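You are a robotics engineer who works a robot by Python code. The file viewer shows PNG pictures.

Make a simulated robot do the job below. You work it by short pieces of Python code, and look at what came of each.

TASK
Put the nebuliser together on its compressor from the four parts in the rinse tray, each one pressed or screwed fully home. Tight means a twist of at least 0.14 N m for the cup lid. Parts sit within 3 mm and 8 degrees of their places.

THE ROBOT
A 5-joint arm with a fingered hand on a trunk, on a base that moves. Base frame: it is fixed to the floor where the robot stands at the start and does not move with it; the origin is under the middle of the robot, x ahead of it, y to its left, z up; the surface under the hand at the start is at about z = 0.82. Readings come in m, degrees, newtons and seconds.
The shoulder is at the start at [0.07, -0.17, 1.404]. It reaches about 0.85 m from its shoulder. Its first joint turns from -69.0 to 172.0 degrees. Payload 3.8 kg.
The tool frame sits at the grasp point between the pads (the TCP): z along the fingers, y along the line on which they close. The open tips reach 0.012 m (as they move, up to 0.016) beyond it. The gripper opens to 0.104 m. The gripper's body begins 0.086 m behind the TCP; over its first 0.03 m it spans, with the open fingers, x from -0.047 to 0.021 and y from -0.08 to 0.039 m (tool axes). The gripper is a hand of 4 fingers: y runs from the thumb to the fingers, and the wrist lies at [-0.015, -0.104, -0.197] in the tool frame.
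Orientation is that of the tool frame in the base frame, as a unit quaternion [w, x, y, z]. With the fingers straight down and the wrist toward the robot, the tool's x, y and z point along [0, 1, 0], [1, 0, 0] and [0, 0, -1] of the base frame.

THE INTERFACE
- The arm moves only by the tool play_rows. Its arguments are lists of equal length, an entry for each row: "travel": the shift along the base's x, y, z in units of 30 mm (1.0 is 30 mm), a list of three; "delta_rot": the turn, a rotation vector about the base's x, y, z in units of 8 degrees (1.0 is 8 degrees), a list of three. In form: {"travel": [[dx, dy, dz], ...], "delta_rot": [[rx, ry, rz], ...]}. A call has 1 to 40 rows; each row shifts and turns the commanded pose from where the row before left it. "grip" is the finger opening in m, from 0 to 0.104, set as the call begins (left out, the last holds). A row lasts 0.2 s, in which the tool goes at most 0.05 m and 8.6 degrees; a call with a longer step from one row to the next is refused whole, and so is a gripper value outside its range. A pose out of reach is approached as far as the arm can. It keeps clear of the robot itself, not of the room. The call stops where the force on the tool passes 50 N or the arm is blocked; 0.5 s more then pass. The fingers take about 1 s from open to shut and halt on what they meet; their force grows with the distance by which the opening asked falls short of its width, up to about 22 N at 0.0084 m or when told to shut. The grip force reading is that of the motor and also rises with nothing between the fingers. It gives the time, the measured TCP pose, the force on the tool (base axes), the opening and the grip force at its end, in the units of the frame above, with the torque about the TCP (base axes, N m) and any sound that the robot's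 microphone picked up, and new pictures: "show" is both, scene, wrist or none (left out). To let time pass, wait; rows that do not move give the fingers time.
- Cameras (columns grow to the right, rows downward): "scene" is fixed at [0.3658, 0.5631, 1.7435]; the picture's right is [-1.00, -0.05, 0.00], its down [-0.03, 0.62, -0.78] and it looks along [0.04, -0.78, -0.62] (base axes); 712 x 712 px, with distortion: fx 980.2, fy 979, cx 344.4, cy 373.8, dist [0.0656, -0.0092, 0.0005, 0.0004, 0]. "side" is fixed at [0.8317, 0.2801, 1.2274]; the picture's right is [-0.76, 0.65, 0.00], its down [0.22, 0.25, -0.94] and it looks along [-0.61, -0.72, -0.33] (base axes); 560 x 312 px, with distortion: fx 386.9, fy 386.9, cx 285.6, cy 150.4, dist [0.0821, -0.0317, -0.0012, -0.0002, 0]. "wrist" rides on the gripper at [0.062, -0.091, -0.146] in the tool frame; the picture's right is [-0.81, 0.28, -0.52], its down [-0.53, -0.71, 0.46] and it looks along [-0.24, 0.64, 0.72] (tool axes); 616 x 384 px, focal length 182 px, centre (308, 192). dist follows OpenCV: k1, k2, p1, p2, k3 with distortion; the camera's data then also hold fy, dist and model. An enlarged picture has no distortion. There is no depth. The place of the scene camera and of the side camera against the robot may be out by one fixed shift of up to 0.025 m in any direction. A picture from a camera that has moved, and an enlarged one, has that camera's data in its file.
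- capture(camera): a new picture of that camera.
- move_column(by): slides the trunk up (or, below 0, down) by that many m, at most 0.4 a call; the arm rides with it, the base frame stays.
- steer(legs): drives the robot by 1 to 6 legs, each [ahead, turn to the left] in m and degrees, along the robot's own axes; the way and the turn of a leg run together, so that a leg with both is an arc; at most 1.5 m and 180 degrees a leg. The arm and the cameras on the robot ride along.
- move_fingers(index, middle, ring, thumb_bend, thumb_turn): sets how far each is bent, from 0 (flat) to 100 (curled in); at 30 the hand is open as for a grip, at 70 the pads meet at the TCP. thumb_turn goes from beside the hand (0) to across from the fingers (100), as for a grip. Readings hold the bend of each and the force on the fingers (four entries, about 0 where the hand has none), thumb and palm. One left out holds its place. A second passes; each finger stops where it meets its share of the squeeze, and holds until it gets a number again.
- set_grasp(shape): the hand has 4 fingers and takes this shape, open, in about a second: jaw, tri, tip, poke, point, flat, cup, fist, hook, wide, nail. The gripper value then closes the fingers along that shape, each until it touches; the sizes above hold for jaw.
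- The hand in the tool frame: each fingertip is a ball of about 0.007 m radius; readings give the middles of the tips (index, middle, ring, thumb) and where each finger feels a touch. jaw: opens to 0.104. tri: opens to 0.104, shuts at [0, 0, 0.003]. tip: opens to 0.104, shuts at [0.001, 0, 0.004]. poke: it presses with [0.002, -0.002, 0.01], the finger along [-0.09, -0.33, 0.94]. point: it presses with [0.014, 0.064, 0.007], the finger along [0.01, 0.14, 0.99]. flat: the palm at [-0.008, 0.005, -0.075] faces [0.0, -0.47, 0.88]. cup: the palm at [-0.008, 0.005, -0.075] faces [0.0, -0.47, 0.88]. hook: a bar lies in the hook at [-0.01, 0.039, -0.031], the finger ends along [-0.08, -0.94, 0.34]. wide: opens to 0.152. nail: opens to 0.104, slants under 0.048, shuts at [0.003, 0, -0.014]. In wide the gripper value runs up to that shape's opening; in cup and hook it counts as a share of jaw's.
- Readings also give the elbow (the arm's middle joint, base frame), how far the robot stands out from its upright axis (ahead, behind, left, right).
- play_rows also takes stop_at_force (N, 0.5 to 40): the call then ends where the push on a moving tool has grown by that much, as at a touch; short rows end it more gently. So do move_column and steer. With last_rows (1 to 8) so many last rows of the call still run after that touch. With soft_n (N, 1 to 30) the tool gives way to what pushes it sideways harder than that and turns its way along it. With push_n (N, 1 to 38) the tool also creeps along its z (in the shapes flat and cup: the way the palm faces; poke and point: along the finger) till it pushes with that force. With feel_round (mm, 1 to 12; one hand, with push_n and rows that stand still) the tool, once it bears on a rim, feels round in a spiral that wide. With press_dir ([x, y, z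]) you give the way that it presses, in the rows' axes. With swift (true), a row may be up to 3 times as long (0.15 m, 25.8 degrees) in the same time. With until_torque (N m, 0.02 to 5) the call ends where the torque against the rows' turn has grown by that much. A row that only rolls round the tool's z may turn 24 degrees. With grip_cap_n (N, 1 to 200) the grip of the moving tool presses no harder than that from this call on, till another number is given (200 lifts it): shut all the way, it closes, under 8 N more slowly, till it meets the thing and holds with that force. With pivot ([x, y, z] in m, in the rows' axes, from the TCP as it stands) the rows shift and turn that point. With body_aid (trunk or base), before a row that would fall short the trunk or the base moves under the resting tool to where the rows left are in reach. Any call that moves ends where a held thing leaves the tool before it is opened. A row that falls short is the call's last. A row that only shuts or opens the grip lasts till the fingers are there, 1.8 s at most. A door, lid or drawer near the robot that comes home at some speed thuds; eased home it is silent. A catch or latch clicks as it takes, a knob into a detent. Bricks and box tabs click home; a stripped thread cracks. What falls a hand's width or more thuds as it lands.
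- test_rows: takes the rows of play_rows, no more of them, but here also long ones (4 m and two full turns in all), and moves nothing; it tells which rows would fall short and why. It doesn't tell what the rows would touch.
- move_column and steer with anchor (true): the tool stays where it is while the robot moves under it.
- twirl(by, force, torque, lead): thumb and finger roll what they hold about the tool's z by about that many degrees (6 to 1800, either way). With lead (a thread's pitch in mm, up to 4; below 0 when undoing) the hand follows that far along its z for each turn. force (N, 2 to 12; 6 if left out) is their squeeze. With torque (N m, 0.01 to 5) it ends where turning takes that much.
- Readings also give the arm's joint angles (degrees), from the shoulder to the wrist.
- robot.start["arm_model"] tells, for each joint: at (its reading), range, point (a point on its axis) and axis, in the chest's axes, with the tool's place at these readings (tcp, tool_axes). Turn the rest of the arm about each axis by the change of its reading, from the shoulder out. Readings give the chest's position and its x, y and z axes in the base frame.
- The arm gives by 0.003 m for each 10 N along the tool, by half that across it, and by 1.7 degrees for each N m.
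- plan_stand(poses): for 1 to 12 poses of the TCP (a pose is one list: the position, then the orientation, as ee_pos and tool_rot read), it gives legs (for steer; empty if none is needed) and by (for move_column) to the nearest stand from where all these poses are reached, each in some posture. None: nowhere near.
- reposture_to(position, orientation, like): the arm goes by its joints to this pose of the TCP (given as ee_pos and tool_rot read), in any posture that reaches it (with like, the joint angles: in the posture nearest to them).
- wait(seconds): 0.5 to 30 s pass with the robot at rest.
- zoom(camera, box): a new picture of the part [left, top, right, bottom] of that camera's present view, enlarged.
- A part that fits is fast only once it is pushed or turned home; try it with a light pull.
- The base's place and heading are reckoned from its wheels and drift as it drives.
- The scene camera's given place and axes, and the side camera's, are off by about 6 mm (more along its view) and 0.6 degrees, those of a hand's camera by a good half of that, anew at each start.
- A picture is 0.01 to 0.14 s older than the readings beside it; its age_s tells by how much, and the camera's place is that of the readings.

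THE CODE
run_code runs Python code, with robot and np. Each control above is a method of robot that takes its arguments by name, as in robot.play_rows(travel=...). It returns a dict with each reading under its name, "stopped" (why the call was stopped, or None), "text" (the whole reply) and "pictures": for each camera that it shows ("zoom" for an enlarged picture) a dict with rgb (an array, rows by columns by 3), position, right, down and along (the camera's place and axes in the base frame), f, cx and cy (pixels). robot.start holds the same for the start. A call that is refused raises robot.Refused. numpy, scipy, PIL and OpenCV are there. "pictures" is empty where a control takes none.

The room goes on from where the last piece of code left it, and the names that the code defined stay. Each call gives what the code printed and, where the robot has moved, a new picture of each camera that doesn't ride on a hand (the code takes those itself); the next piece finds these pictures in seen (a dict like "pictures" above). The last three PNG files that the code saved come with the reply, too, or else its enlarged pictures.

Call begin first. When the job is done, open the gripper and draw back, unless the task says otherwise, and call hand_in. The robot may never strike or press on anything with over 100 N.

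Request:
begin()

```text
The code runs in /workdir/runs/start0.
time_s: 0.0
ee_pos: [0.4084, -0.6422, 1.0473]
tool_rot: [0.0, 0.707, 0.707, 0.0]
wrist_force: [0.0, 0.3, 0.3]
wrist_torque: [0.02, 0.02, -0.02]
gripper_width: 0.1038
finger_force: 0.0
shape: jaw
bend: [30.0, 30.0, 30.0, 30.0, 97.0]
finger forces: [0.0, 0.0, 0.0, 0.1, 0.0, 0.0]
fingertips: [[0.0056, 0.0584, 0.0037], [-0.0102, 0.0589, 0.0038], [-0.028, 0.0594, -0.0006], [-0.0002, -0.0581, 0.0023]]
joint angles: [-53.0, 100.6, 0.0, 62.5, 0.0, 27.5, 100.6]
elbow: [0.1364, -0.504, 1.4182]
trunk travel left (down, up): [-0.856, 0.084]
robot x, y, heading: [0.0032, 0.0023, -0.1]
stands out: [0.484, 0.272, 0.309, 0.707]
chest position: [-0.0007, -0.0002, 1.4048]
chest axes: [[1.0, 0.0, 0.0], [0.0, 1.0, 0.0003], [0.0, -0.0003, 1.0]]
at 0 s; pictures: scene, side
```

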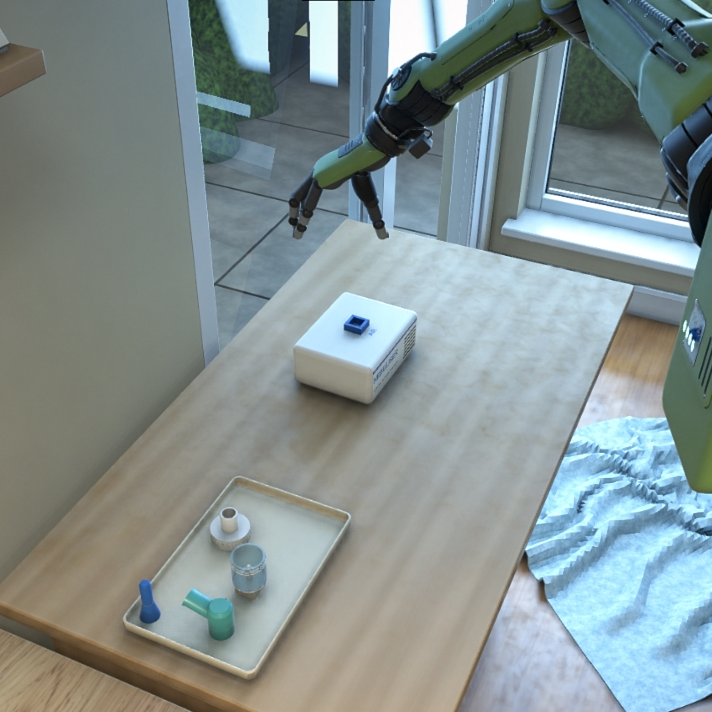

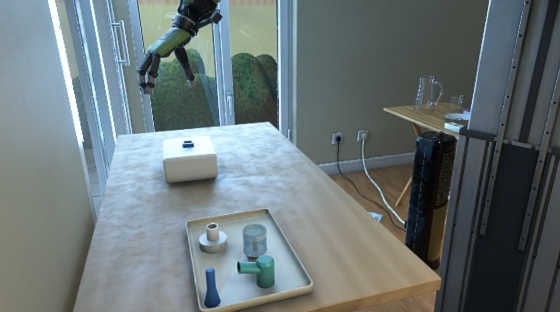

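```python
from PIL import Image
import json
print({k:(v if k!='pictures' else None) for k,v in robot.start.items()})
def sv(p,name):
    Image.fromarray(np.asarray(p['rgb']).astype('uint8')).save(name)
def cam(p): return {k:(np.round(v,4).tolist() if k!='rgb' and not isinstance(v,str) else None) for k,v in p.items()}
for k,p in robot.start['pictures'].items(): print(k,cam(p))
z1=robot.zoom(camera='scene',box=[120,480,320,680])['pictures']['zoom']; sv(z1,'z1.png'); print(cam(z1))
z2=robot.zoom(camera='scene',box=[280,270,430,420])['pictures']['zoom']; sv(z2,'z2.png'); print(cam(z2))
z3=robot.zoom(camera='side',box=[180,205,300,312])['pictures']['zoom']; sv(z3,'z3.png'); print(cam(z3))
```

```text
{'stopped': None, 'text': 'time_s: 0.0\nee_pos: [0.4084, -0.6422, 1.0473]\ntool_rot: [0.0, 0.707, 0.707, 0.0]\nwrist_force: [0.0, 0.3, 0.3]\nwrist_torque: [0.02, 0.02, -0.02]\ngripper_width: 0.1038\nfinger_force: 0.0\nshape: jaw\nbend: [30.0, 30.0, 30.0, 30.0, 97.0]\nfinger forces: [0.0, 0.0, 0.0, 0.1, 0.0, 0.0]\nfingertips: [[0.0056, 0.0584, 0.0037], [-0.0102, 0.0589, 0.0038], [-0.028, 0.0594, -0.0006], [-0.0002, -0.0581, 0.0023]]\njoint angles: [-53.0, 100.6, 0.0, 62.5, 0.0, 27.5, 100.6]\nelbow: [0.1364, -0.504, 1.4182]\ntrunk travel left (down, up): [-0.856, 0.084]\nrobot x, y, heading: [0.0032, 0.0023, -0.1]\nstands out: [0.484, 0.272, 0.309, 0.707]\nchest position: [-0.0007, -0.0002, 1.4048]\nchest axes: [[1.0, 0.0, 0.0], [0.0, 1.0, 0.0003], [0.0, -0.0003, 1.0]]', 'time_s': 0.0, 'ee_pos': [0.4084, -0.6422, 1.0473], 'tool_rot': [0.0, 0.707, 0.707, 0.0], 'wrist_force': [0.0, 0.3, 0.3], 'wrist_torque': [0.02, 0.02, -0.02], 'gripper_width': 0.1038, 'finger_force': 0.0, 'shape': 'jaw', 'bend': [30.0, 30.0, 30.0, 30.0, 97.0], 'finger forces': [0.0, 0.0, 0.0, 0.1, 0.0, 0.0], 'fingertips':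 [[0.0056, 0.0584, 0.0037], [-0.0102, 0.0589, 0.0038], [-0.028, 0.0594, -0.0006], [-0.0002, -0.0581, 0.0023]], 'joint angles': [-53.0, 100.6, 0.0, 62.5, 0.0, 27.5, 100.6], 'elbow': [0.1364, -0.504, 1.4182], 'trunk travel left (down, up)': [-0.856, 0.084], 'robot x, y, heading': [0.0032, 0.0023, -0.1], 'stands out': [0.484, 0.272, 0.309, 0.707], 'chest position': [-0.0007, -0.0002, 1.4048], 'chest axes': [[1.0, 0.0, 0.0], [0.0, 1.0, 0.0003], [0.0, -0.0003, 1.0]], 'pictures': None, 'arm_model': {'at': [-53.0, 100.59, 0.0, 62.54, 0.0, 27.46, 100.58], 'range': [[-66.0, 170.0], [-23.0, 147.0], [0.0, 0.0], [2.0, 144.0], [0.0, 0.0], [-115.0, 115.0], [-172.0, 172.0]], 'point': [[0.07, -0.1, 0.0001], [0.07, -0.1691, 0.0001], [0.0849, -0.2692, 0.0114], [0.1376, -0.5029, 0.0141], [0.1878, -0.5698, -0.0317], [0.3038, -0.6573, -0.1584], [0.3369, -0.6573, -0.2024]], 'axis': [[0.0, -1.0, 0.0003], [-0.6019, 0.0003, 0.7986], [0.0, 0.0, 0.0], [0.785, 0.184, 0.5915], [0.0, 0.0, 0.0], [0.785, 0.184, 0.5915], [0.6018, -0.0002, -0.7986]], 'slides': [False, False, False, False, False, False, False], 'tcp': [0.4083, -0.6423, -0.3557], 'tool_axes': [[-0.0001, 1.0, -0.0004], [1.0, 0.0001, 0.0], [0.0, -0.0004, -1.0]]}}
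scene {'position': [0.3658, 0.5631, 1.7435], 'right': [-0.9988, -0.05, 0.0], 'down': [-0.031, 0.6195, -0.7844], 'along': [0.0392, -0.7834, -0.6203], 'f': 980.2, 'cx': 344.4, 'cy': 373.8, 'fy': 979.0, 'dist': [0.0656, -0.0092, 0.0005, 0.0004, 0.0], 'model': None, 'age_s': 0.045, 'rgb': None}
wrist {'position': [0.3165, -0.5806, 1.1923], 'right': [0.275, -0.8109, 0.5166], 'down': [-0.7138, -0.5321, -0.4554], 'along': [0.6442, -0.2435, -0.7251], 'f': 181.8, 'cx': 308.0, 'cy': 192.0, 'age_s': 0.03, 'rgb': None}
side {'position': [0.8317, 0.2801, 1.2274], 'right': [-0.7613, 0.6484, 0.0], 'down': [0.216, 0.2537, -0.9429], 'along': [-0.6113, -0.7178, -0.3332], 'f': 386.9, 'cx': 285.6, 'cy': 150.4, 'fy': 386.9, 'dist': [0.0821, -0.0317, -0.0012, -0.0002, 0.0], 'model': None, 'age_s': 0.023, 'rgb': None}
{'position': [0.3658, 0.5631, 1.7435], 'right': [-0.9988, -0.05, 0.0], 'down': [-0.031, 0.6195, -0.7844], 'along': [0.0392, -0.7834, -0.6203], 'f': 3503.2, 'cx': 798.8, 'cy': -377.4, 'age_s': 0.045, 'rgb': None}
{'position': [0.3658, 0.5631, 1.7435], 'right': [-0.9988, -0.05, 0.0], 'down': [-0.031, 0.6195, -0.7844], 'along': [0.0392, -0.7834, -0.6203], 'f': 4650.0, 'cx': 305.5, 'cy': 492.7, 'age_s': 0.045, 'rgb': None}
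{'position': [0.8317, 0.2801, 1.2274], 'right': [-0.7613, 0.6484, 0.0], 'down': [0.216, 0.2537, -0.9429], 'along': [-0.6113, -0.7178, -0.3332], 'f': 1143.5, 'cx': 413.6, 'cy': -160.5, 'age_s': 0.023, 'rgb': None}
at 0 s; pictures: z1.png, z2.png, z3.png
```

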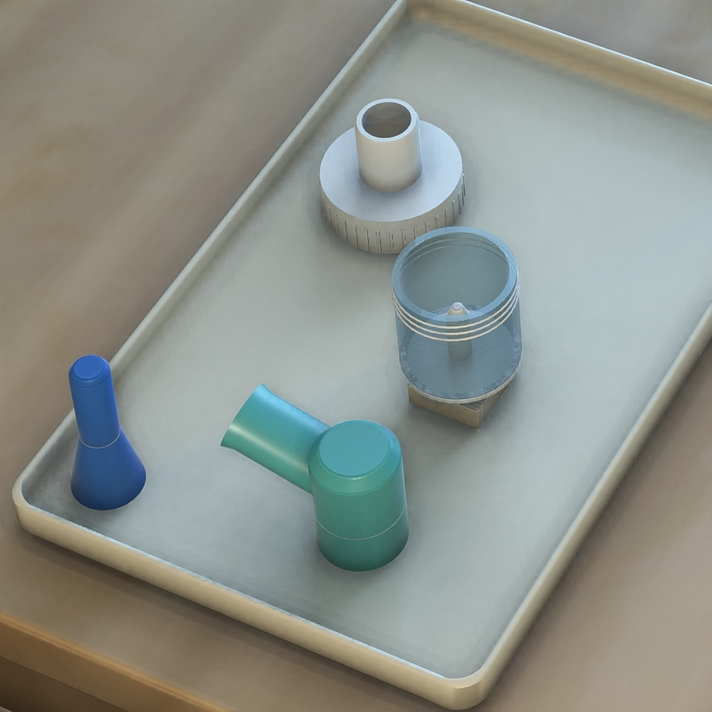

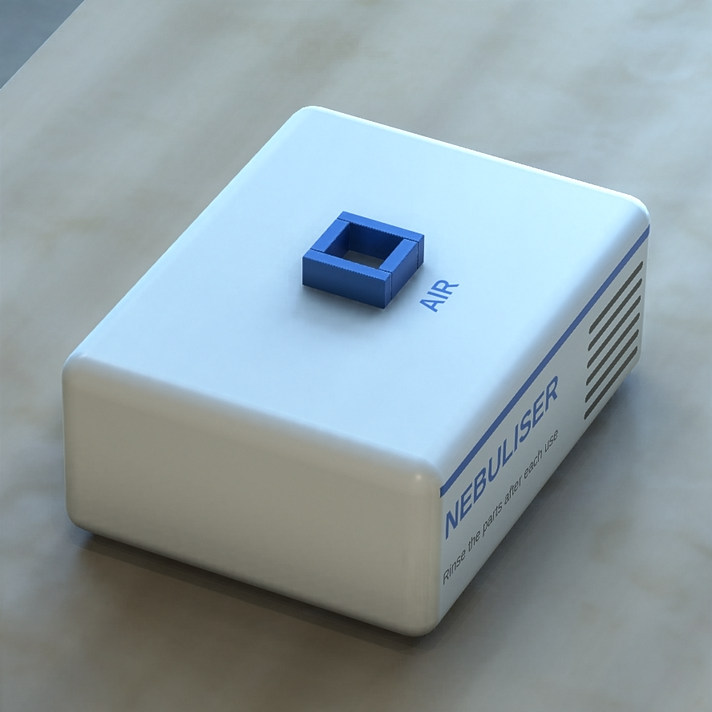

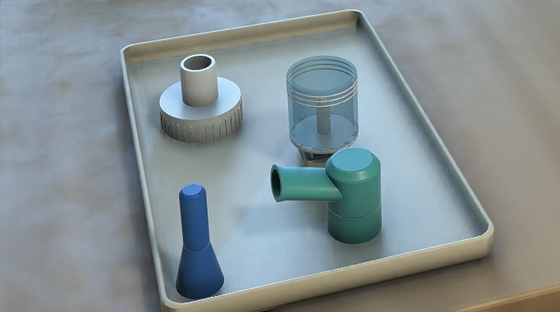

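```python
Z={}
def zm(c,box,name):
    p=robot.zoom(camera=c,box=box)['pictures']['zoom']; sv(p,name+'.png'); Z[name]=p; print(name,p['f'],p['cx'],p['cy'],np.shape(p['rgb'])); return p
zm('scene',[190,495,300,605],'sc_cup')
zm('side',[190,215,285,268],'si_cup')
zm('side',[155,128,225,188],'si_comp')
```

```text
sc_cup 6360.6 999.3 -784.7 (712, 712, 3)
si_cup 2288.9 562.6 -379.9 (312, 560, 3)
si_comp 2015.8 774.6 116.3 (312, 560, 3)
at 0 s; pictures: sc_cup.png, si_cup.png, si_comp.png
```

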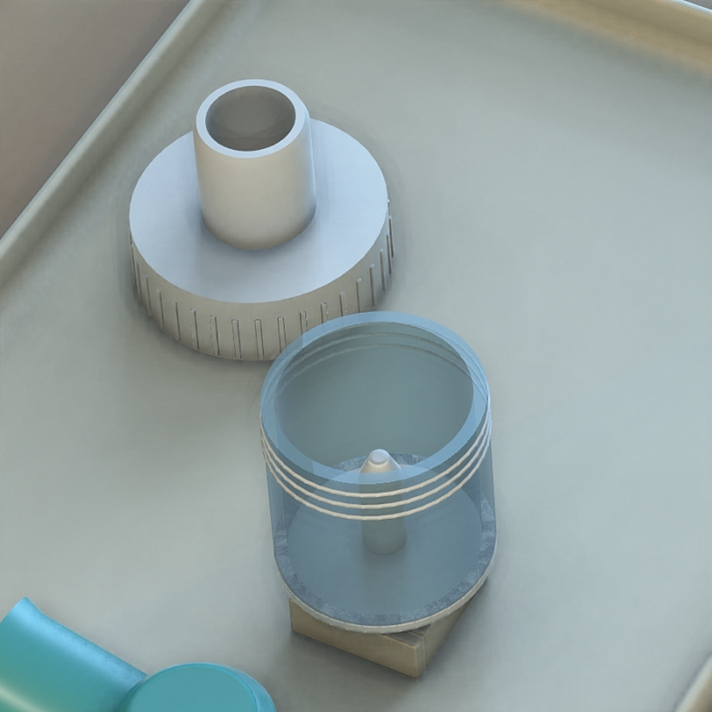

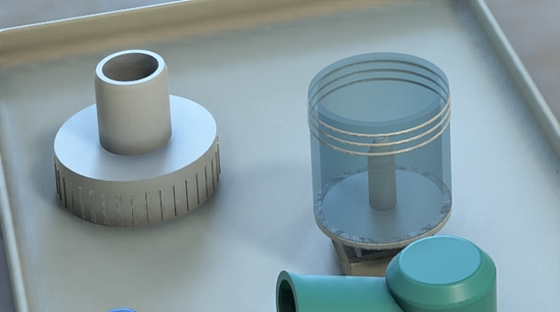

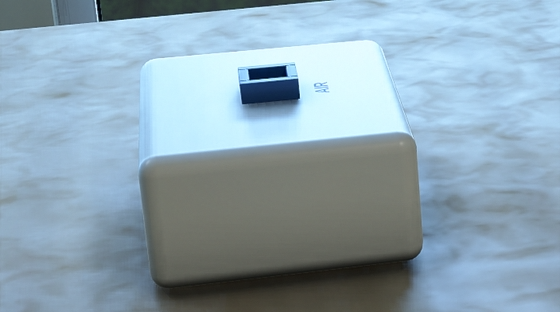

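```python
Z['z1']=z1;Z['z2']=z2;Z['z3']=z3
def ray(p,u,v):
    d=np.array(p['along'])+np.array(p['right'])*(u-p['cx'])/p['f']+np.array(p['down'])*(v-p['cy'])/p['f']
    return np.array(p['position'],float),d/np.linalg.norm(d)
def tri(*obs):
    A=np.zeros((3,3));b=np.zeros(3);rs=[]
    for p,u,v in obs:
        o,d=ray(p,u,v);M=np.eye(3)-np.outer(d,d);A+=M;b+=M@o;rs.append((o,M))
    x=np.linalg.solve(A,b)
    return x,[round(float(np.linalg.norm(M@(x-o)))*1000,1) for o,M in rs]
def onz(p,u,v,z):
    o,d=ray(p,u,v);return o+d*(z-o[2])/d[2]
def proj(p,X):
    X=np.asarray(X,float)-np.array(p['position']);w=X@np.array(p['along'])
    return np.stack([p['cx']+p['f']*(X@np.array(p['right']))/w,p['cy']+p['f']*(X@np.array(p['down']))/w],-1)
np.set_printoptions(precision=4,suppress=True)
print('lid top',tri((Z['sc_cup'],251,118),(Z['si_cup'],130,66)))
print('nozzle',tri((Z['sc_cup'],379,456),(Z['si_cup'],381,138)))
print('cup rim',tri((Z['sc_cup'],375,398),(Z['si_cup'],378,87)))
print('baffle top',tri((z1,89,367),(z3,192,189)))
print('mouth top',tri((z1,355,448),(z3,353,159)))
print('mouth tip',tri((z1,242,415),(z3,276,183)))
print('socket',tri((z2,364,245),(Z['si_comp'],268,72)))
for u,v in [(303,257),(342,211),(424,235),(385,281)]: print(onz(z2,u,v,0.9))
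```

```text
lid top (array([ 0.5457, -0.2513,  0.8798]), [0.3, 0.3])
nozzle (array([ 0.5119, -0.1727,  0.8791]), [0.5, 0.5])
cup rim (array([ 0.5119, -0.173 ,  0.8948]), [1.0, 1.0])
baffle top (array([ 0.6192, -0.1287,  0.8954]), [0.3, 0.3])
mouth top (array([ 0.5358, -0.1138,  0.8813]), [0.9, 0.9])
mouth tip (array([ 0.5735, -0.1277,  0.8772]), [0.7, 0.7])
socket (array([ 0.4063, -0.6077,  0.9144]), [0.0, 0.0])
[ 0.4258 -0.6207  0.9   ]
[ 0.4147 -0.6464  0.9   ]
[ 0.3884 -0.6345  0.9   ]
[ 0.3998 -0.6092  0.9   ]
at 0 s; pictures: none, as the robot has not moved
```

```python
from scipy.spatial.transform import Rotation as Ro
from scipy.optimize import least_squares
AM=robot.start['arm_model']
AT=np.array(AM['at']);PT=np.array(AM['point']);AX=np.array(AM['axis']);RG=np.array(AM['range'])
ACT=[0,1,3,5,6]
def fk(q):
    R=np.eye(3);t=np.zeros(3);pts=[]
    for i in range(7):
        pts.append(R@PT[i]+t)
        if i not in ACT: continue
        a=AX[i]/np.linalg.norm(AX[i])
        Ri=Ro.from_rotvec(a*np.radians(q[i]-AT[i])).as_matrix()
        t=t+R@(PT[i]-Ri@PT[i]);R=R@Ri
    return R@np.array(AM['tcp'])+t, R@np.array(AM['tool_axes']).T, np.array(pts)
R0=np.array([[0,1,0],[1,0,0],[0,0,-1.]]).T
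def Rdown(yaw): return Ro.from_euler('z',yaw,degrees=True).as_matrix()@R0
def yawof(R): return np.degrees(np.arctan2(R[1,1],R[0,1]))
def q7(x):
    q=np.zeros(7);q[ACT]=x;return q
def ik_down(P,chest,x0):
    def f(x):
        p,R,_=fk(q7(x));return np.r_[(p+chest-P)*10,R[:,2]-[0,0,-1]]
    s=least_squares(f,x0,bounds=(RG[ACT,0],RG[ACT,1]),x_scale=50)
    return s.x,np.linalg.norm(s.fun),yawof(fk(q7(s.x))[1])
rng=np.random.default_rng(0)
for nm,P in [('cup',[0.512,-0.173,0.87]),('socket',[0.406,-0.608,0.94])]:
    for h in [1.48,1.4,1.3,1.2,1.1,1.0]:
        sols=[]
        for k in range(6):
            x,e,y=ik_down(np.array(P),np.array([0,0,h]),rng.uniform(RG[ACT,0],RG[ACT,1]))
            if e<1e-3 and not any(np.abs(x-s).max()<1 for s,_ in sols): sols.append((x,y))
        print(nm,h,[(np.round(x).tolist(),round(y,1)) for x,y in sols])
```

```text
cup 1.48 [([6.0, 2.0, 74.0, -43.0, 3.0], np.float64(-2.6))]
cup 1.4 [([4.0, 2.0, 93.0, -60.0, 4.0], np.float64(-3.0))]
cup 1.3 [([7.0, 3.0, 110.0, -80.0, 4.0], np.float64(-3.7))]
cup 1.2 [([16.0, 3.0, 121.0, -100.0, 5.0], np.float64(-4.4))]
cup 1.1 []
cup 1.0 []
socket 1.48 [([15.0, 39.0, 53.0, -70.0, 88.0], np.float64(-99.1))]
socket 1.4 [([27.0, 40.0, 51.0, -96.0, 106.0], np.float64(-130.6))]
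socket 1.3 [([-52.0, 100.0, 65.0, 33.0, 90.0], np.float64(13.2))]
socket 1.2 [([-53.0, 109.0, 47.0, 71.0, 71.0], np.float64(46.3))]
socket 1.1 [([-53.0, 116.0, 31.0, 94.0, 66.0], np.float64(60.9))]
socket 1.0 [([-48.0, 120.0, 19.0, 107.0, 75.0], np.float64(56.9))]
at 0 s; pictures: none, as the robot has not moved
```

```python
w=robot.capture(camera='wrist')['pictures']['wrist']; sv(w,'w0.png'); Z['w0']=w
S0=robot.start['pictures']
for uv in [(633,287),(346,220),(0,608),(457,712),(237,476),(351,514),(253,679),(123,622)]:
    print(uv,onz(S0['scene'],*uv,0.82))
zm('scene',[275,140,405,270],'sc_h0'); zm('side',[120,40,220,100],'si_h0')
```

```text
(633, 287) [-0.0569 -0.867   0.82  ]
(346, 220) [ 0.4446 -1.0726  0.82  ]
(0, 608) [ 0.8034 -0.1433  0.82  ]
(457, 712) [ 0.2764 -0.0333  0.82  ]
(237, 476) [ 0.5571 -0.3752  0.82  ]
(351, 514) [ 0.4012 -0.3133  0.82  ]
(253, 679) [ 0.4968 -0.0627  0.82  ]
(123, 622) [ 0.6556 -0.1307  0.82  ]
sc_h0 5374.2 380.2 1280.3 (712, 712, 3)
si_h0 2018.5 875.1 570.4 (312, 560, 3)
at 0 s; pictures: w0.png, sc_h0.png, si_h0.png
```

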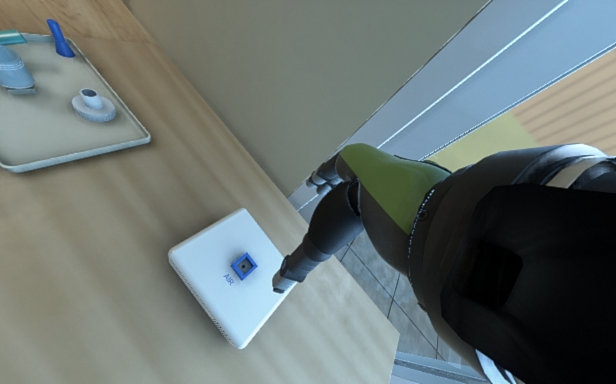

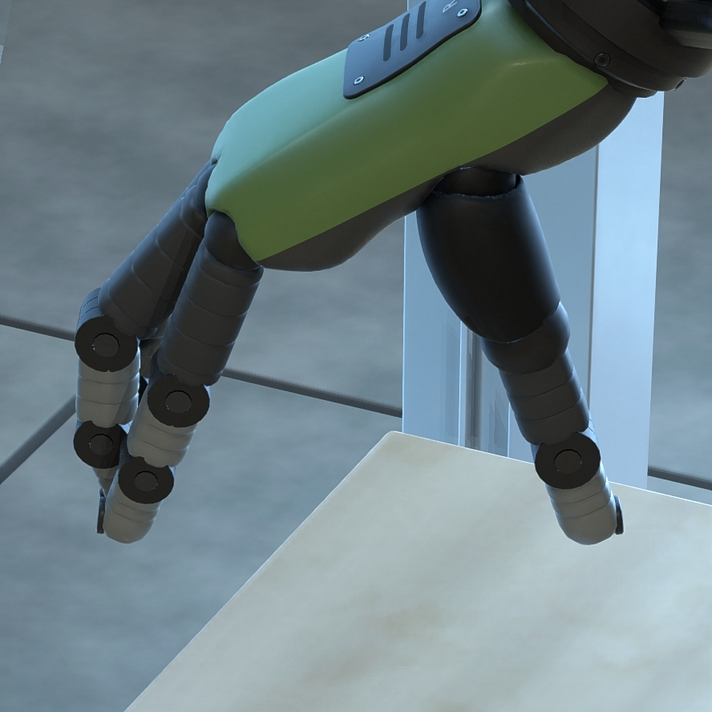

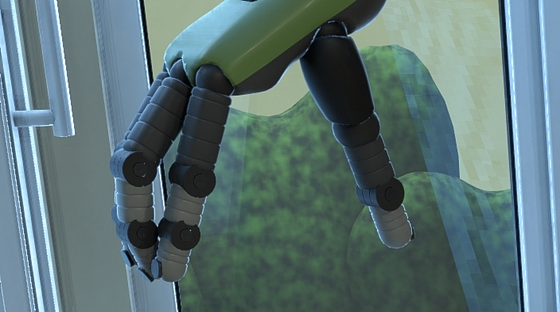

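```python
def pose(r):
    q=r['tool_rot'];return np.array(r['ee_pos']),Ro.from_quat([q[1],q[2],q[3],q[0]]).as_matrix()
def tips(r):
    p,R=pose(r);return np.array(r['fingertips'])@R.T+p
T=tips(robot.start);print(T)
print(tri((Z['sc_h0'],587,515),(Z['si_h0'],395,232)))
print(tri((Z['sc_h0'],131,515),(Z['si_h0'],173,266)))
print(proj(Z['sc_h0'],T),proj(Z['si_h0'],T))
zm('wrist',[195,233,298,297],'w_sock0')
zm('wrist',[0,10,180,130],'w_tray0')
```

```text
[[ 0.4668 -0.6366  1.0436]
 [ 0.4673 -0.6524  1.0435]
 [ 0.4678 -0.6702  1.0479]
 [ 0.3503 -0.6424  1.045 ]]
(array([ 0.3729, -0.6194,  1.0551]), [0.1, 0.1])
(array([ 0.4871, -0.6138,  1.0541]), [0.8, 0.8])
[[220.7086 510.6333]
 [223.2611 479.9406]
 [226.0166 430.783 ]
 [675.8515 505.9211]] [[196.9422 274.6226]
 [182.3197 269.9982]
 [165.2718 255.5169]
 [415.4145 240.9324]]
w_sock0 1087.0 675.8 -244.6 (384, 616, 3)
w_tray0 581.6 985.6 582.4 (384, 616, 3)
at 0 s; pictures: w_sock0.png, w_tray0.png
```

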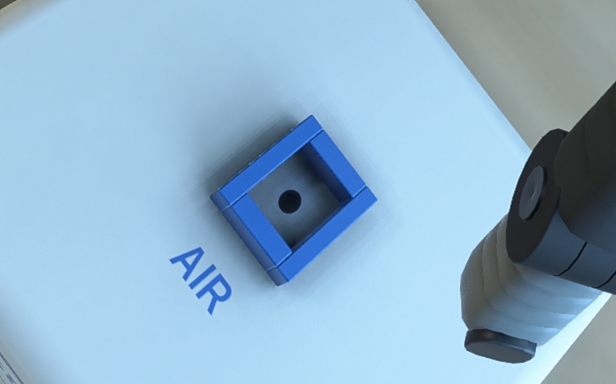

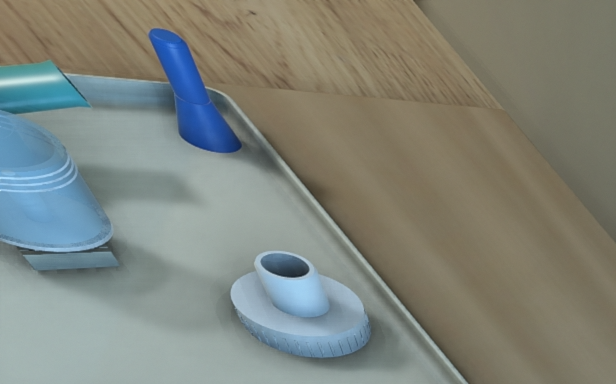

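```python
last=robot.start
LOG=[]
def brief(r):
    p,R=pose(r)
    tilt=np.degrees(np.arccos(np.clip(-R[2,2],-1,1)))
    print('t',r['time_s'],'p',p,'yaw %.1f tilt %.1f'%(yawof(R),tilt),'F',r['wrist_force'],'T',r['wrist_torque'],'w',r['gripper_width'],'gf',r['finger_force'],'q',[r['joint angles'][i] for i in ACT],'chest',r['chest position'][2],'stop',r['stopped'])
def rows_to(P,R,frm=None,step=0.02,astep=5,nmin=1):
    p0,Rr=pose(last) if frm is None else frm
    d=np.array(P)-p0;rv=Ro.from_matrix(R@Rr.T).as_rotvec(degrees=True)
    n=int(max(nmin,np.ceil(np.linalg.norm(d)/step),np.ceil(np.linalg.norm(rv)/astep)))
    return dict(travel=[(d/n/0.03).tolist()]*n,delta_rot=[(rv/n/8).tolist()]*n)
def quat(R):
    q=Ro.from_matrix(R).as_quat();return [q[3],q[0],q[1],q[2]]
print(robot.test_rows(**rows_to([0.385,-0.631,0.95],Rdown(0)))['text'])
print(robot.test_rows(**rows_to([0.4084,-0.6422,1.0473],Rdown(40)))['text'])
print(robot.test_rows(**rows_to([0.4084,-0.6422,1.0473],Rdown(-40)))['text'])
print(robot.test_rows(**rows_to([0.49,-0.196,1.0473],Rdown(0)))['text'])
print(robot.plan_stand(poses=[[0.49,-0.196,0.87]+quat(Rdown(0)),[0.385,-0.631,0.94]+quat(Rdown(0))])['text'])
```

```text
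would fall short: row 1, 2, 3, 4, 5, 6 (row 1: the arm can't take that pose from this posture; short by 0.013 m and 0.0 degrees; no clear posture reaches the last pose from here; with body_aid the robot looks for a place from which the rows are in reach)
fingertips at the last pose, as now bent (base frame): [[0.443, -0.625, 0.948], [0.444, -0.642, 0.947], [0.444, -0.659, 0.951], [0.326, -0.631, 0.949]]
every row is in reach
fingertips at the last pose, as now bent (base frame): [[0.449, -0.601, 1.045], [0.461, -0.613, 1.044], [0.472, -0.626, 1.048], [0.363, -0.681, 1.046]]
every row is in reach
fingertips at the last pose, as now bent (base frame): [[0.457, -0.675, 1.045], [0.446, -0.689, 1.044], [0.436, -0.702, 1.048], [0.363, -0.605, 1.046]]
would fall short: row 1, 2, 3, 4, 5, 6, 7, 8, 9, 10, 11, 12, 13, 14, 15, 16, 18, 23 (row 1: the arm can't take that pose from this posture; short by 0.017 m and 0.0 degrees; no clear posture reaches the last pose from here; with body_aid the robot looks for a place from which the rows are in reach)
fingertips at the last pose, as now bent (base frame): [[0.547, -0.19, 1.045], [0.548, -0.207, 1.044], [0.548, -0.224, 1.048], [0.43, -0.196, 1.046]]
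legs: None
by: None
at 0 s; pictures: scene, side
```

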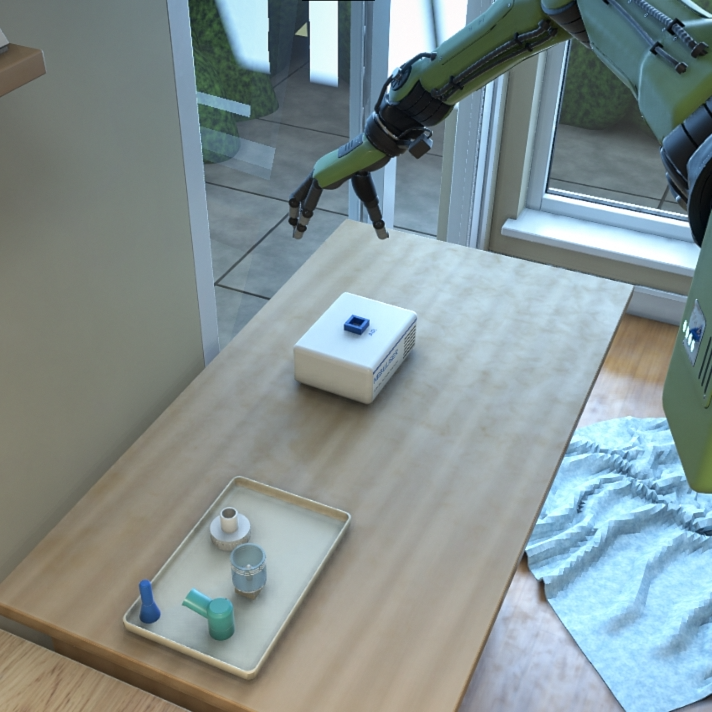

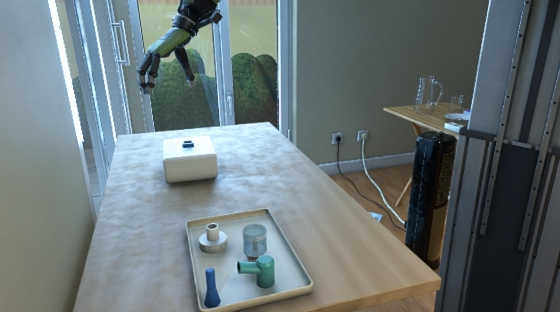

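```python
def ik_h(P,R,x0,h0):
    def f(x):
        p,Rr,_=fk(q7(x[:5]));return np.r_[(p+[0,0,x[5]]-P)*10,Ro.from_matrix(Rr@R.T).as_rotvec()]
    lo=np.r_[RG[ACT,0],0.55];hi=np.r_[RG[ACT,1],1.488]
    s=least_squares(f,np.clip(np.r_[x0,h0],lo+1e-6,hi-1e-6),bounds=(lo,hi),x_scale=[50]*5+[0.3],max_nfev=60)
    return s.x,np.linalg.norm(s.fun)
import time
t0=time.time()
for nm,P in [('socket',[0.385,-0.631,0.95]),('cup',[0.491,-0.196,0.87]),('lid',[0.525,-0.274,0.85])]:
    for y in range(-120,91,15):
        sols=[]
        for x0 in ([-53,100,62,27,100],[5,5,90,-60,5],[20,40,50,-80,90],[-30,30,90,-20,30]):
            x,e=ik_h(np.array(P),Rdown(y),x0,1.35)
            if e<1e-3 and not any(np.abs(x-s).max()<1 for s in sols): sols.append(x)
        if sols: print(nm,y,[np.round(x[:5]).tolist()+[round(float(x[5]),3)] for x in sols])
print(time.time()-t0)
```

```text
socket -120 [[23.0, 40.0, 43.0, -79.0, 100.0, 1.469]]
socket -30 [[-60.0, 101.0, 78.0, -5.0, 126.0, 1.368]]
socket -15 [[-55.0, 97.0, 73.0, 8.0, 109.0, 1.356]]
socket 0 [[-53.0, 97.0, 66.0, 24.0, 97.0, 1.336]]
socket 15 [[-53.0, 99.0, 59.0, 40.0, 87.0, 1.306]]
socket 30 [[-53.0, 102.0, 51.0, 57.0, 78.0, 1.263]]
socket 45 [[-54.0, 107.0, 41.0, 75.0, 71.0, 1.203]]
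lid 15 [[-41.0, 144.0, 115.0, -9.0, 133.0, 1.094]]
lid 30 [[-34.0, 141.0, 110.0, 9.0, 120.0, 1.042]]
18.569984197616577
at 0 s; pictures: none, as the robot has not moved
```

```python
def do(r):
    global last
    last=r;LOG.append(r);brief(r);return r
def box_for(c,X,half,base=None):
    p=base if base is not None else S0[c]
    u,v=proj(p,X)
    H,W=np.shape(p['rgb'])[:2]
    hw=half;hh=half*H/W
    l=min(max(u-hw,0),W-2*hw);t=min(max(v-hh,0),H-2*hh)
    return [int(round(l)),int(round(t)),int(round(l+2*hw)),int(round(t+2*hh))]
OFF=np.array([0.021,0.023,0.010])
def look(c,X,half,name):
    if c=='wrist':
        b=robot.capture(camera='wrist')['pictures']['wrist']; Z[name+'_full']=b
        bx=box_for(c,X,half,b)
    else: bx=box_for(c,np.array(X)+OFF,half)
    p=robot.zoom(camera=c,box=bx)['pictures']['zoom'];p['reading']=last;Z[name]=p;sv(p,name+'.png');return p
r=do(robot.play_rows(**rows_to([0.4084,-0.6422,1.0473],Rdown(20))))
print(r['text'])
look('wrist',[0.385,-0.631,0.904],52,'w_sock1')
```

```text
t 0.6 p [ 0.4072 -0.6428  1.0491] yaw 1.0 tilt 0.0 F [-0.1, 0.0, 0.4] T [0.02, 0.0, 0.01] w 0.1038 gf 0.1 q [-52.9, 100.5, 62.3, 28.4, 99.7] chest 1.4048 stop None
time_s: 0.6
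ee_pos: [0.4072, -0.6428, 1.0491]
tool_rot: [0.0, 0.701, 0.713, 0.0]
wrist_force: [-0.1, 0.0, 0.4]
wrist_torque: [0.02, 0.0, 0.01]
gripper_width: 0.1038
finger_force: 0.1
shape: jaw
bend: [30.0, 30.0, 30.0, 30.0, 97.0]
finger forces: [0.0, 0.0, 0.0, 0.0, 0.0, 0.0]
fingertips: [[0.0056, 0.0584, 0.0037], [-0.0102, 0.0589, 0.0038], [-0.028, 0.0594, -0.0006], [-0.0002, -0.0581, 0.0023]]
joint angles: [-52.9, 100.5, 0.0, 62.3, 0.0, 28.4, 99.7]
elbow: [0.1353, -0.5042, 1.4168]
out of reach, approached as far as the arm can: row 1 (row 1: the arm can't take that pose from this posture; short by 0.001 m and 3.0 degrees)
joints allow a turn about the tool's z of: [0.0, 0.0]
trunk travel left (down, up): [-0.856, 0.084]
robot x, y, heading: [0.0032, 0.0023, -0.1]
stands out: [0.483, 0.272, 0.309, 0.708]
chest position: [-0.0006, -0.0002, 1.4048]
chest axes: [[1.0, 0.0, 0.0], [0.0, 1.0, 0.0003], [0.0, -0.0003, 1.0]]
at 1 s; pictures: scene, side, w_sock1.png
```

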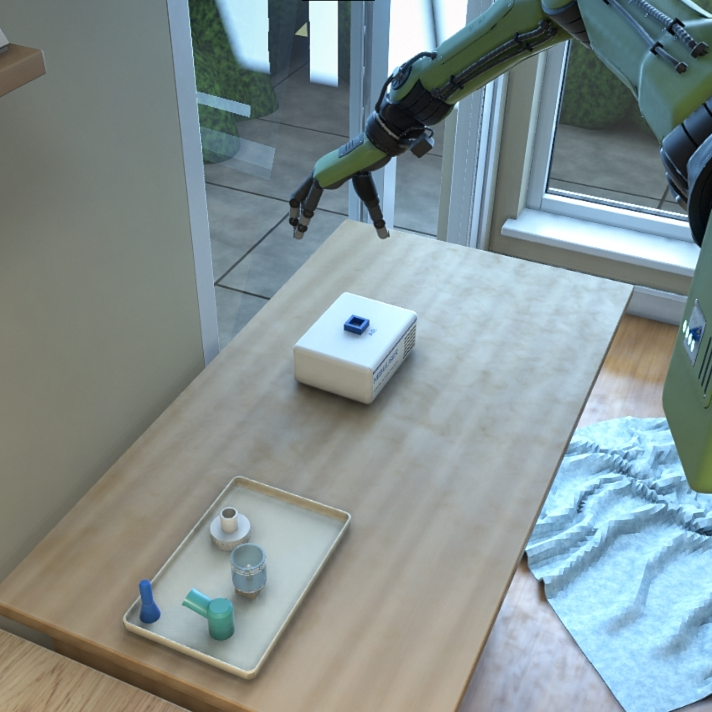

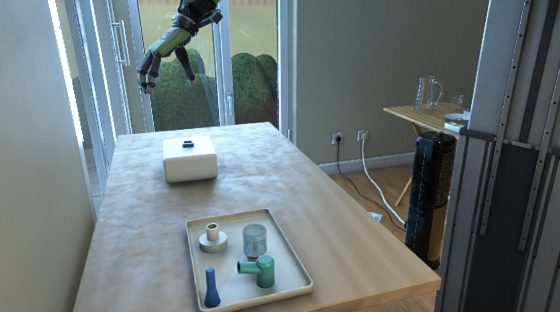

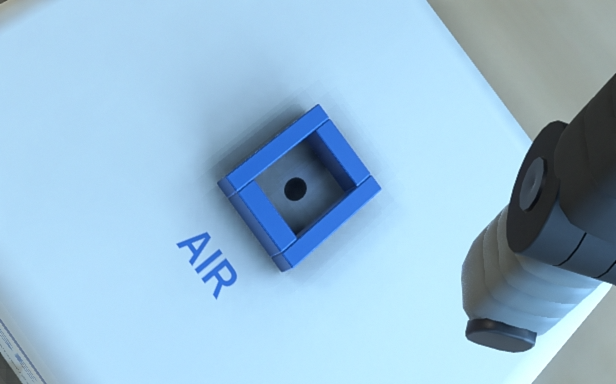

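```python
AXn=AX/np.maximum(np.linalg.norm(AX,axis=1,keepdims=True),1e-9)
TA=np.array(AM['tool_axes']).T; U,_,Vt=np.linalg.svd(TA); TA=U@Vt; TCP0=np.array(AM['tcp'])
def rod(a,t):
    K=np.array([[0,-a[2],a[1]],[a[2],0,-a[0]],[-a[1],a[0],0]]);return np.eye(3)+np.sin(t)*K+(1-np.cos(t))*K@K
def fk5(x):
    R=np.eye(3);t=np.zeros(3);ps=[];ws=[]
    for k,i in enumerate(ACT):
        ps.append(R@PT[i]+t);ws.append(R@AXn[i])
        Ri=rod(AXn[i],np.radians(x[k]-AT[i]));t=t+R@(PT[i]-Ri@PT[i]);R=R@Ri
    p=R@TCP0+t;ps=np.array(ps);ws=np.array(ws)
    J=np.r_[np.cross(ws,p-ps).T,ws.T]
    return p,R@TA,J,ps
def ik5(P,x0,zdir=(0,0,-1)):
    # P in chest frame; free yaw
    x=np.array(x0,float);zd=np.array(zdir,float)
    for it in range(100):
        p,R,J,_=fk5(x);z=R[:,2]
        e=np.r_[P-p,0.2*np.cross(z,zd)]
        Jz=(np.eye(3)-np.outer(z,z))@J[3:]
        A=np.r_[J[:3],0.2*Jz]
        dx=np.linalg.solve(A.T@A+1e-7*np.eye(5),A.T@e)
        dx*=min(1,0.2/max(np.abs(dx).max(),1e-9))
        x+=np.degrees(dx)
        if np.linalg.norm(e)<1e-6:break
    return x,np.linalg.norm(e),fk5(x)[1]
def qnow(r=None):
    r=r or last;return np.array([r['joint angles'][i] for i in ACT])
def chest(r=None):
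    r=r or last;return np.array(r['chest position'])
p,R,_,_=fk5(qnow());print(p+chest(),yawof(R))
c=chest()
for nm,P in [('cup',[0.491,-0.196,1.0]),('lid',[0.525,-0.274,1.0]),('baf',[0.598,-0.152,1.0]),('mouth',[0.515,-0.137,1.0])]:
    for dz in (0.05,0,-0.05,-0.1,-0.15):
        x,e,R=ik5(np.array(P)+[0,0,dz]-c,[5,5,90,-60,5]);print(nm,dz,np.round(x,1),round(e,5),round(yawof(R),1))
xb,e,R=ik5(np.array([0.491,-0.196,1.03])-c,[5,5,90,-60,5])
for s in np.linspace(0,1,9):
    p,R,_,ps=fk5(qnow()*(1-s)+xb*s);print(round(s,2),p+c,R[:,2],'elbow',ps[2]+c,'wrist',ps[3]+c)
```

```text
[ 0.4067 -0.6415  1.0497] 1.0514583716366406
cup 0.05 [  9.9   6.5 122.7 -96.2  10.7] 0.0 -9.7
cup 0 [  5.3   6.2 117.  -85.8  10.3] 0.0 -8.8
cup -0.05 [  2.1   5.8 110.  -75.5   9.6] 0.0 -7.9
cup -0.1 [  0.5   5.3 101.6 -65.4   8.8] 0.0 -7.1
cup -0.15 [  0.3   4.8  91.7 -55.3   8. ] 0.0 -6.4
lid 0.05 [ 15.1  16.3 113.2 -95.   26.8] 0.0 -26.4
lid 0 [ 10.9  15.6 107.8 -85.   26. ] 0.0 -24.3
lid -0.05 [  8.   14.6 101.  -74.9  24.5] 0.0 -22.1
lid -0.1 [  6.7  13.5  92.6 -64.7  22.7] 0.0 -20.0
lid -0.15 [  6.8  12.3  82.5 -54.2  20.6] 0.0 -18.2
baf 0.05 [ 25.6  -0.3  98.8 -87.4  -0.4] 0.0 0.4
baf 0 [ 22.2  -0.3  93.4 -78.6  -0.4] 0.0 0.4
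baf -0.05 [ 20.   -0.2  86.4 -69.4  -0.3] 0.0 0.3
baf -0.1 [ 19.1  -0.2  77.6 -59.7  -0.3] 0.0 0.3
baf -0.15 [ 19.9  -0.2  66.3 -49.2  -0.3] 0.0 0.3
mouth 0.05 [ 13.8  -2.5 117.5 -94.4  -4. ] 0.0 3.8
mouth 0 [  9.4  -2.4 112.  -84.5  -3.9] 0.0 3.5
mouth -0.05 [  6.4  -2.2 105.1 -74.6  -3.7] 0.0 3.2
mouth -0.1 [  4.9  -2.1  96.7 -64.7  -3.4] 0.0 2.9
mouth -0.15 [  4.8  -1.9  86.8 -54.6  -3.1] 0.0 2.6
0.0 [ 0.4067 -0.6415  1.0497] [-0.0004  0.0009 -1.    ] elbow [ 0.1366 -0.5032  1.4187] wrist [ 0.3026 -0.6586  1.247 ]
0.12 [ 0.392  -0.6478  1.0133] [ 0.1269 -0.1002 -0.9868] elbow [ 0.0849 -0.5088  1.3787] wrist [ 0.2625 -0.6355  1.1953]
0.25 [ 0.387  -0.6309  0.9757] [ 0.1887 -0.1904 -0.9634] elbow [ 0.046  -0.5001  1.3263] wrist [ 0.2462 -0.591   1.145 ]
0.38 [ 0.3933 -0.5917  0.9429] [ 0.1951 -0.2507 -0.9482] elbow [ 0.0236 -0.4776  1.2669] wrist [ 0.2527 -0.5306  1.1059]
0.5 [ 0.4103 -0.5327  0.9216] [ 0.1646 -0.2688 -0.949 ] elbow [ 0.0193 -0.4421  1.2068] wrist [ 0.2767 -0.4602  1.0857]
0.62 [ 0.4348 -0.4579  0.9174] [ 0.1173 -0.2423 -0.9631] elbow [ 0.0328 -0.3951  1.1522] wrist [ 0.3105 -0.386   1.089 ]
0.75 [ 0.461  -0.3727  0.9342] [ 0.0688 -0.1787 -0.9815] elbow [ 0.0613 -0.3387  1.1092] wrist [ 0.3451 -0.3139  1.1164]
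0.88 [ 0.482  -0.2833  0.9727] [ 0.0282 -0.0923 -0.9953] elbow [ 0.1006 -0.2751  1.0824] wrist [ 0.3722 -0.2486  1.1646]
1.0 [ 0.491 -0.196  1.03 ] [ 0.  0. -1.] elbow [ 0.145  -0.2071  1.0747] wrist [ 0.3854 -0.1939  1.2273]
at 1 s; pictures: none, as the robot has not moved
```

```python
def rows_from_q(xs):
    tr=[];dr=[]
    pp,Rp,_,_=fk5(xs[0])
    for x in xs[1:]:
        p,R,_,_=fk5(x);tr.append(((p-pp)/0.03).tolist());dr.append((Ro.from_matrix(R@Rp.T).as_rotvec(degrees=True)/8).tolist());pp,Rp=p,R
    return dict(travel=tr,delta_rot=dr)
def plan_lin(d,n=None,step=0.012,zdir=(0,0,-1)):
    # shift of the TCP by d with the fingers kept along zdir; yaw follows
    x=qnow();p0,Rm,_,_=fk5(x);d=np.array(d,float)
    Rmeas=pose(last)[1]
    zd=Rm@Rmeas.T@np.array(zdir,float)   # wanted direction, in model terms
    n=n or max(1,int(np.ceil(np.linalg.norm(d)/step)))
    xs=[x];z0=Rm[:,2]
    for k in range(1,n+1):
        zz=z0+(zd-z0)*k/n
        x,e,R=ik5(p0+d*k/n,x,zz/np.linalg.norm(zz));assert e<1e-4,(k,e);xs.append(x)
    xs=np.array(xs)
    assert np.all(xs>RG[ACT,0]) and np.all(xs<RG[ACT,1]),xs
    return xs
def shift(d,n=None,step=0.012,zdir=(0,0,-1),**kw):
    xs=plan_lin(d,n,step,zdir);r=robot.play_rows(**rows_from_q(xs),**kw);do(r)
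    for l in r['text'].split('\n'):
        if 'reach' in l or 'sound' in l or 'heard' in l: print('  !!',l)
    return r
def col(by,**kw):
    r=do(robot.move_column(by=by,**kw));return r
SOCK=np.array([0.385,-0.631,0.904])
col(-0.07)
look('wrist',SOCK,52,'w_sock2')
xs=plan_lin([-0.03,0.0,0.05]);print(xs[-1],yawof(fk5(xs[-1])[1]))
shift([-0.03,0.0,0.05])
col(-0.04)
look('wrist',SOCK,52,'w_sock3')
```

```text
t 2.0 p [ 0.4082 -0.6419  0.9797] yaw 1.0 tilt 0.1 F [0.0, 0.2, 0.2] T [-0.03, 0.03, -0.01] w 0.1038 gf 0.0 q [-52.9, 100.6, 62.3, 28.2, 99.7] chest 1.3346 stop None
[-52.9692 102.0541  48.3082  59.6763  77.6697] 30.2156691795684
t 3.4 p [ 0.3791 -0.642   1.0305] yaw 30.2 tilt 0.2 F [0.6, 0.7, 0.0] T [-0.02, 0.06, 0.0] w 0.1038 gf 0.1 q [-52.9, 102.0, 48.2, 59.8, 77.6] chest 1.3346 stop None
t 4.5 p [ 0.3781 -0.6421  0.9895] yaw 30.0 tilt 0.3 F [0.8, -0.1, -0.5] T [-0.01, 0.01, 0.01] w 0.1038 gf 0.1 q [-53.0, 101.9, 48.6, 59.1, 77.6] chest 1.2969 stop None
at 4 s; pictures: scene, side, w_sock2.png, w_sock3.png
```

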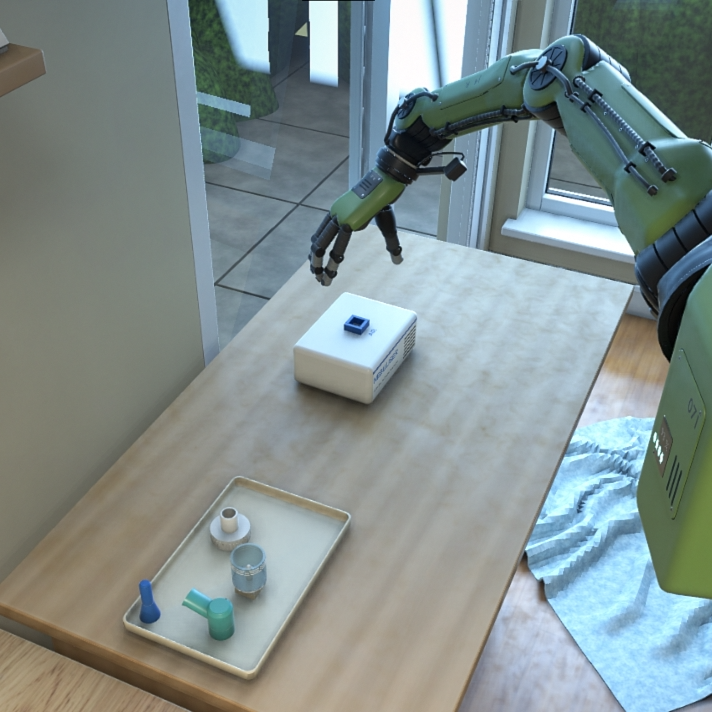

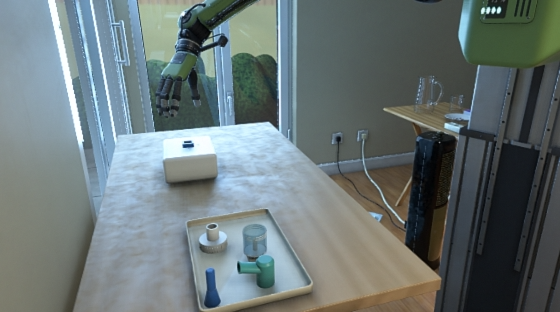

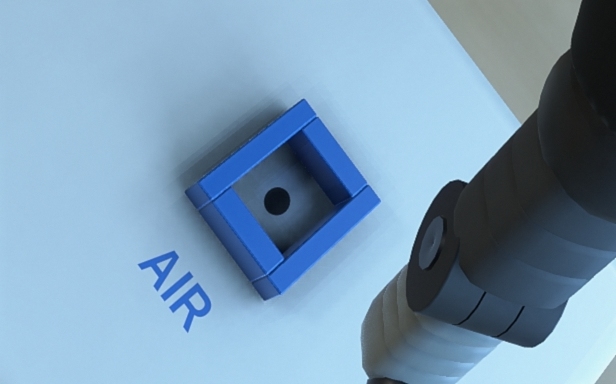

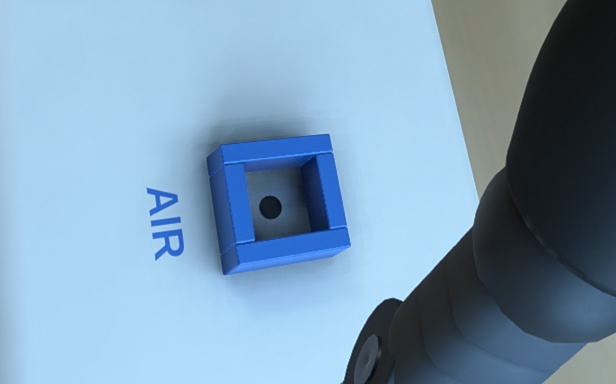

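```python
col(0.13)
xs=plan_lin([0.03,0.03,-0.10]);print(xs[-1],yawof(fk5(xs[-1])[1]))
shift([0.03,0.03,-0.10])
col(-0.04)
look('wrist',SOCK,52,'w_sock4')
p,_=pose(last)
look('scene',p+[0,0,-0.02],75,'sc_h1');look('side',p+[0,0,-0.02],70,'si_h1')
print(tips(last))
```

```text
t 6.5 p [ 0.378  -0.644   1.1184] yaw 30.1 tilt 0.2 F [-0.9, 0.6, -0.3] T [0.04, 0.0, 0.0] w 0.1038 gf 0.0 q [-52.9, 102.0, 48.2, 59.9, 77.7] chest 1.4235 stop None
[-57.6169 101.8196  78.049   -1.0822 119.3716] -21.33659589113348
Traceback (most recent call last):
  File "code12", line 4, in <module>
    shift([0.03,0.03,-0.10])
    ~~~~~^^^^^^^^^^^^^^^^^^^
  File "code11", line 22, in shift
    xs=plan_lin(d,n,step,zdir);r=robot.play_rows(**rows_from_q(xs),**kw);do(r)
                                 ~~~~~~~~~~~~~~~^^^^^^^^^^^^^^^^^^^^^^^^
Refused: row 10 steps farther than a row can; nothing moved
at 7 s; pictures: scene, side
```

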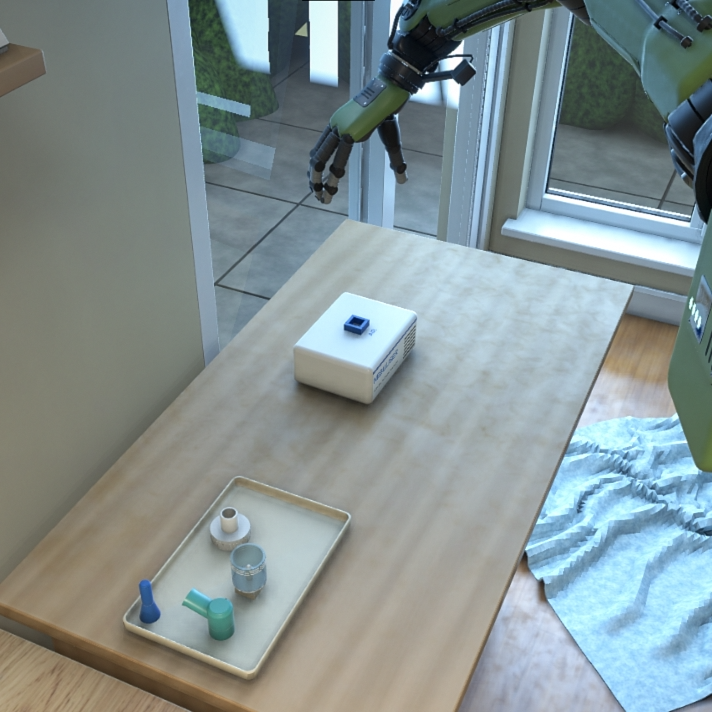

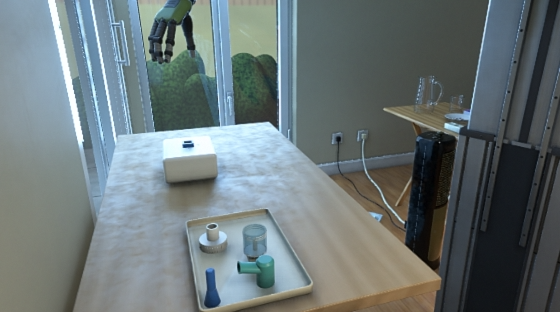

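```python
shift([0.03,0.03,-0.10],n=24)
col(-0.04)
look('wrist',SOCK,52,'w_sock4')
p,_=pose(last)
look('scene',p+[0,0,-0.02],75,'sc_h1');look('side',p+[0,0,-0.02],55,'si_h1')
print(tips(last))
```

```text
t 11.7 p [ 0.4082 -0.6117  1.0184] yaw -21.3 tilt 0.1 F [0.5, -0.2, -0.3] T [0.03, 0.05, -0.01] w 0.1038 gf 0.0 q [-57.5, 101.7, 78.3, -1.4, 119.2] chest 1.4231 stop None
t 12.8 p [ 0.407  -0.6112  0.9793] yaw -21.2 tilt 0.3 F [-1.3, 0.3, -0.2] T [0.01, -0.01, -0.03] w 0.1038 gf 0.0 q [-57.6, 101.8, 78.3, -1.4, 119.3] chest 1.384 stop None
[[ 0.4635 -0.6271  0.9757]
 [ 0.4582 -0.642   0.9757]
 [ 0.4523 -0.6588  0.9801]
 [ 0.3528 -0.5904  0.9769]]
at 13 s; pictures: scene, side, w_sock4.png, sc_h1.png, si_h1.png
```

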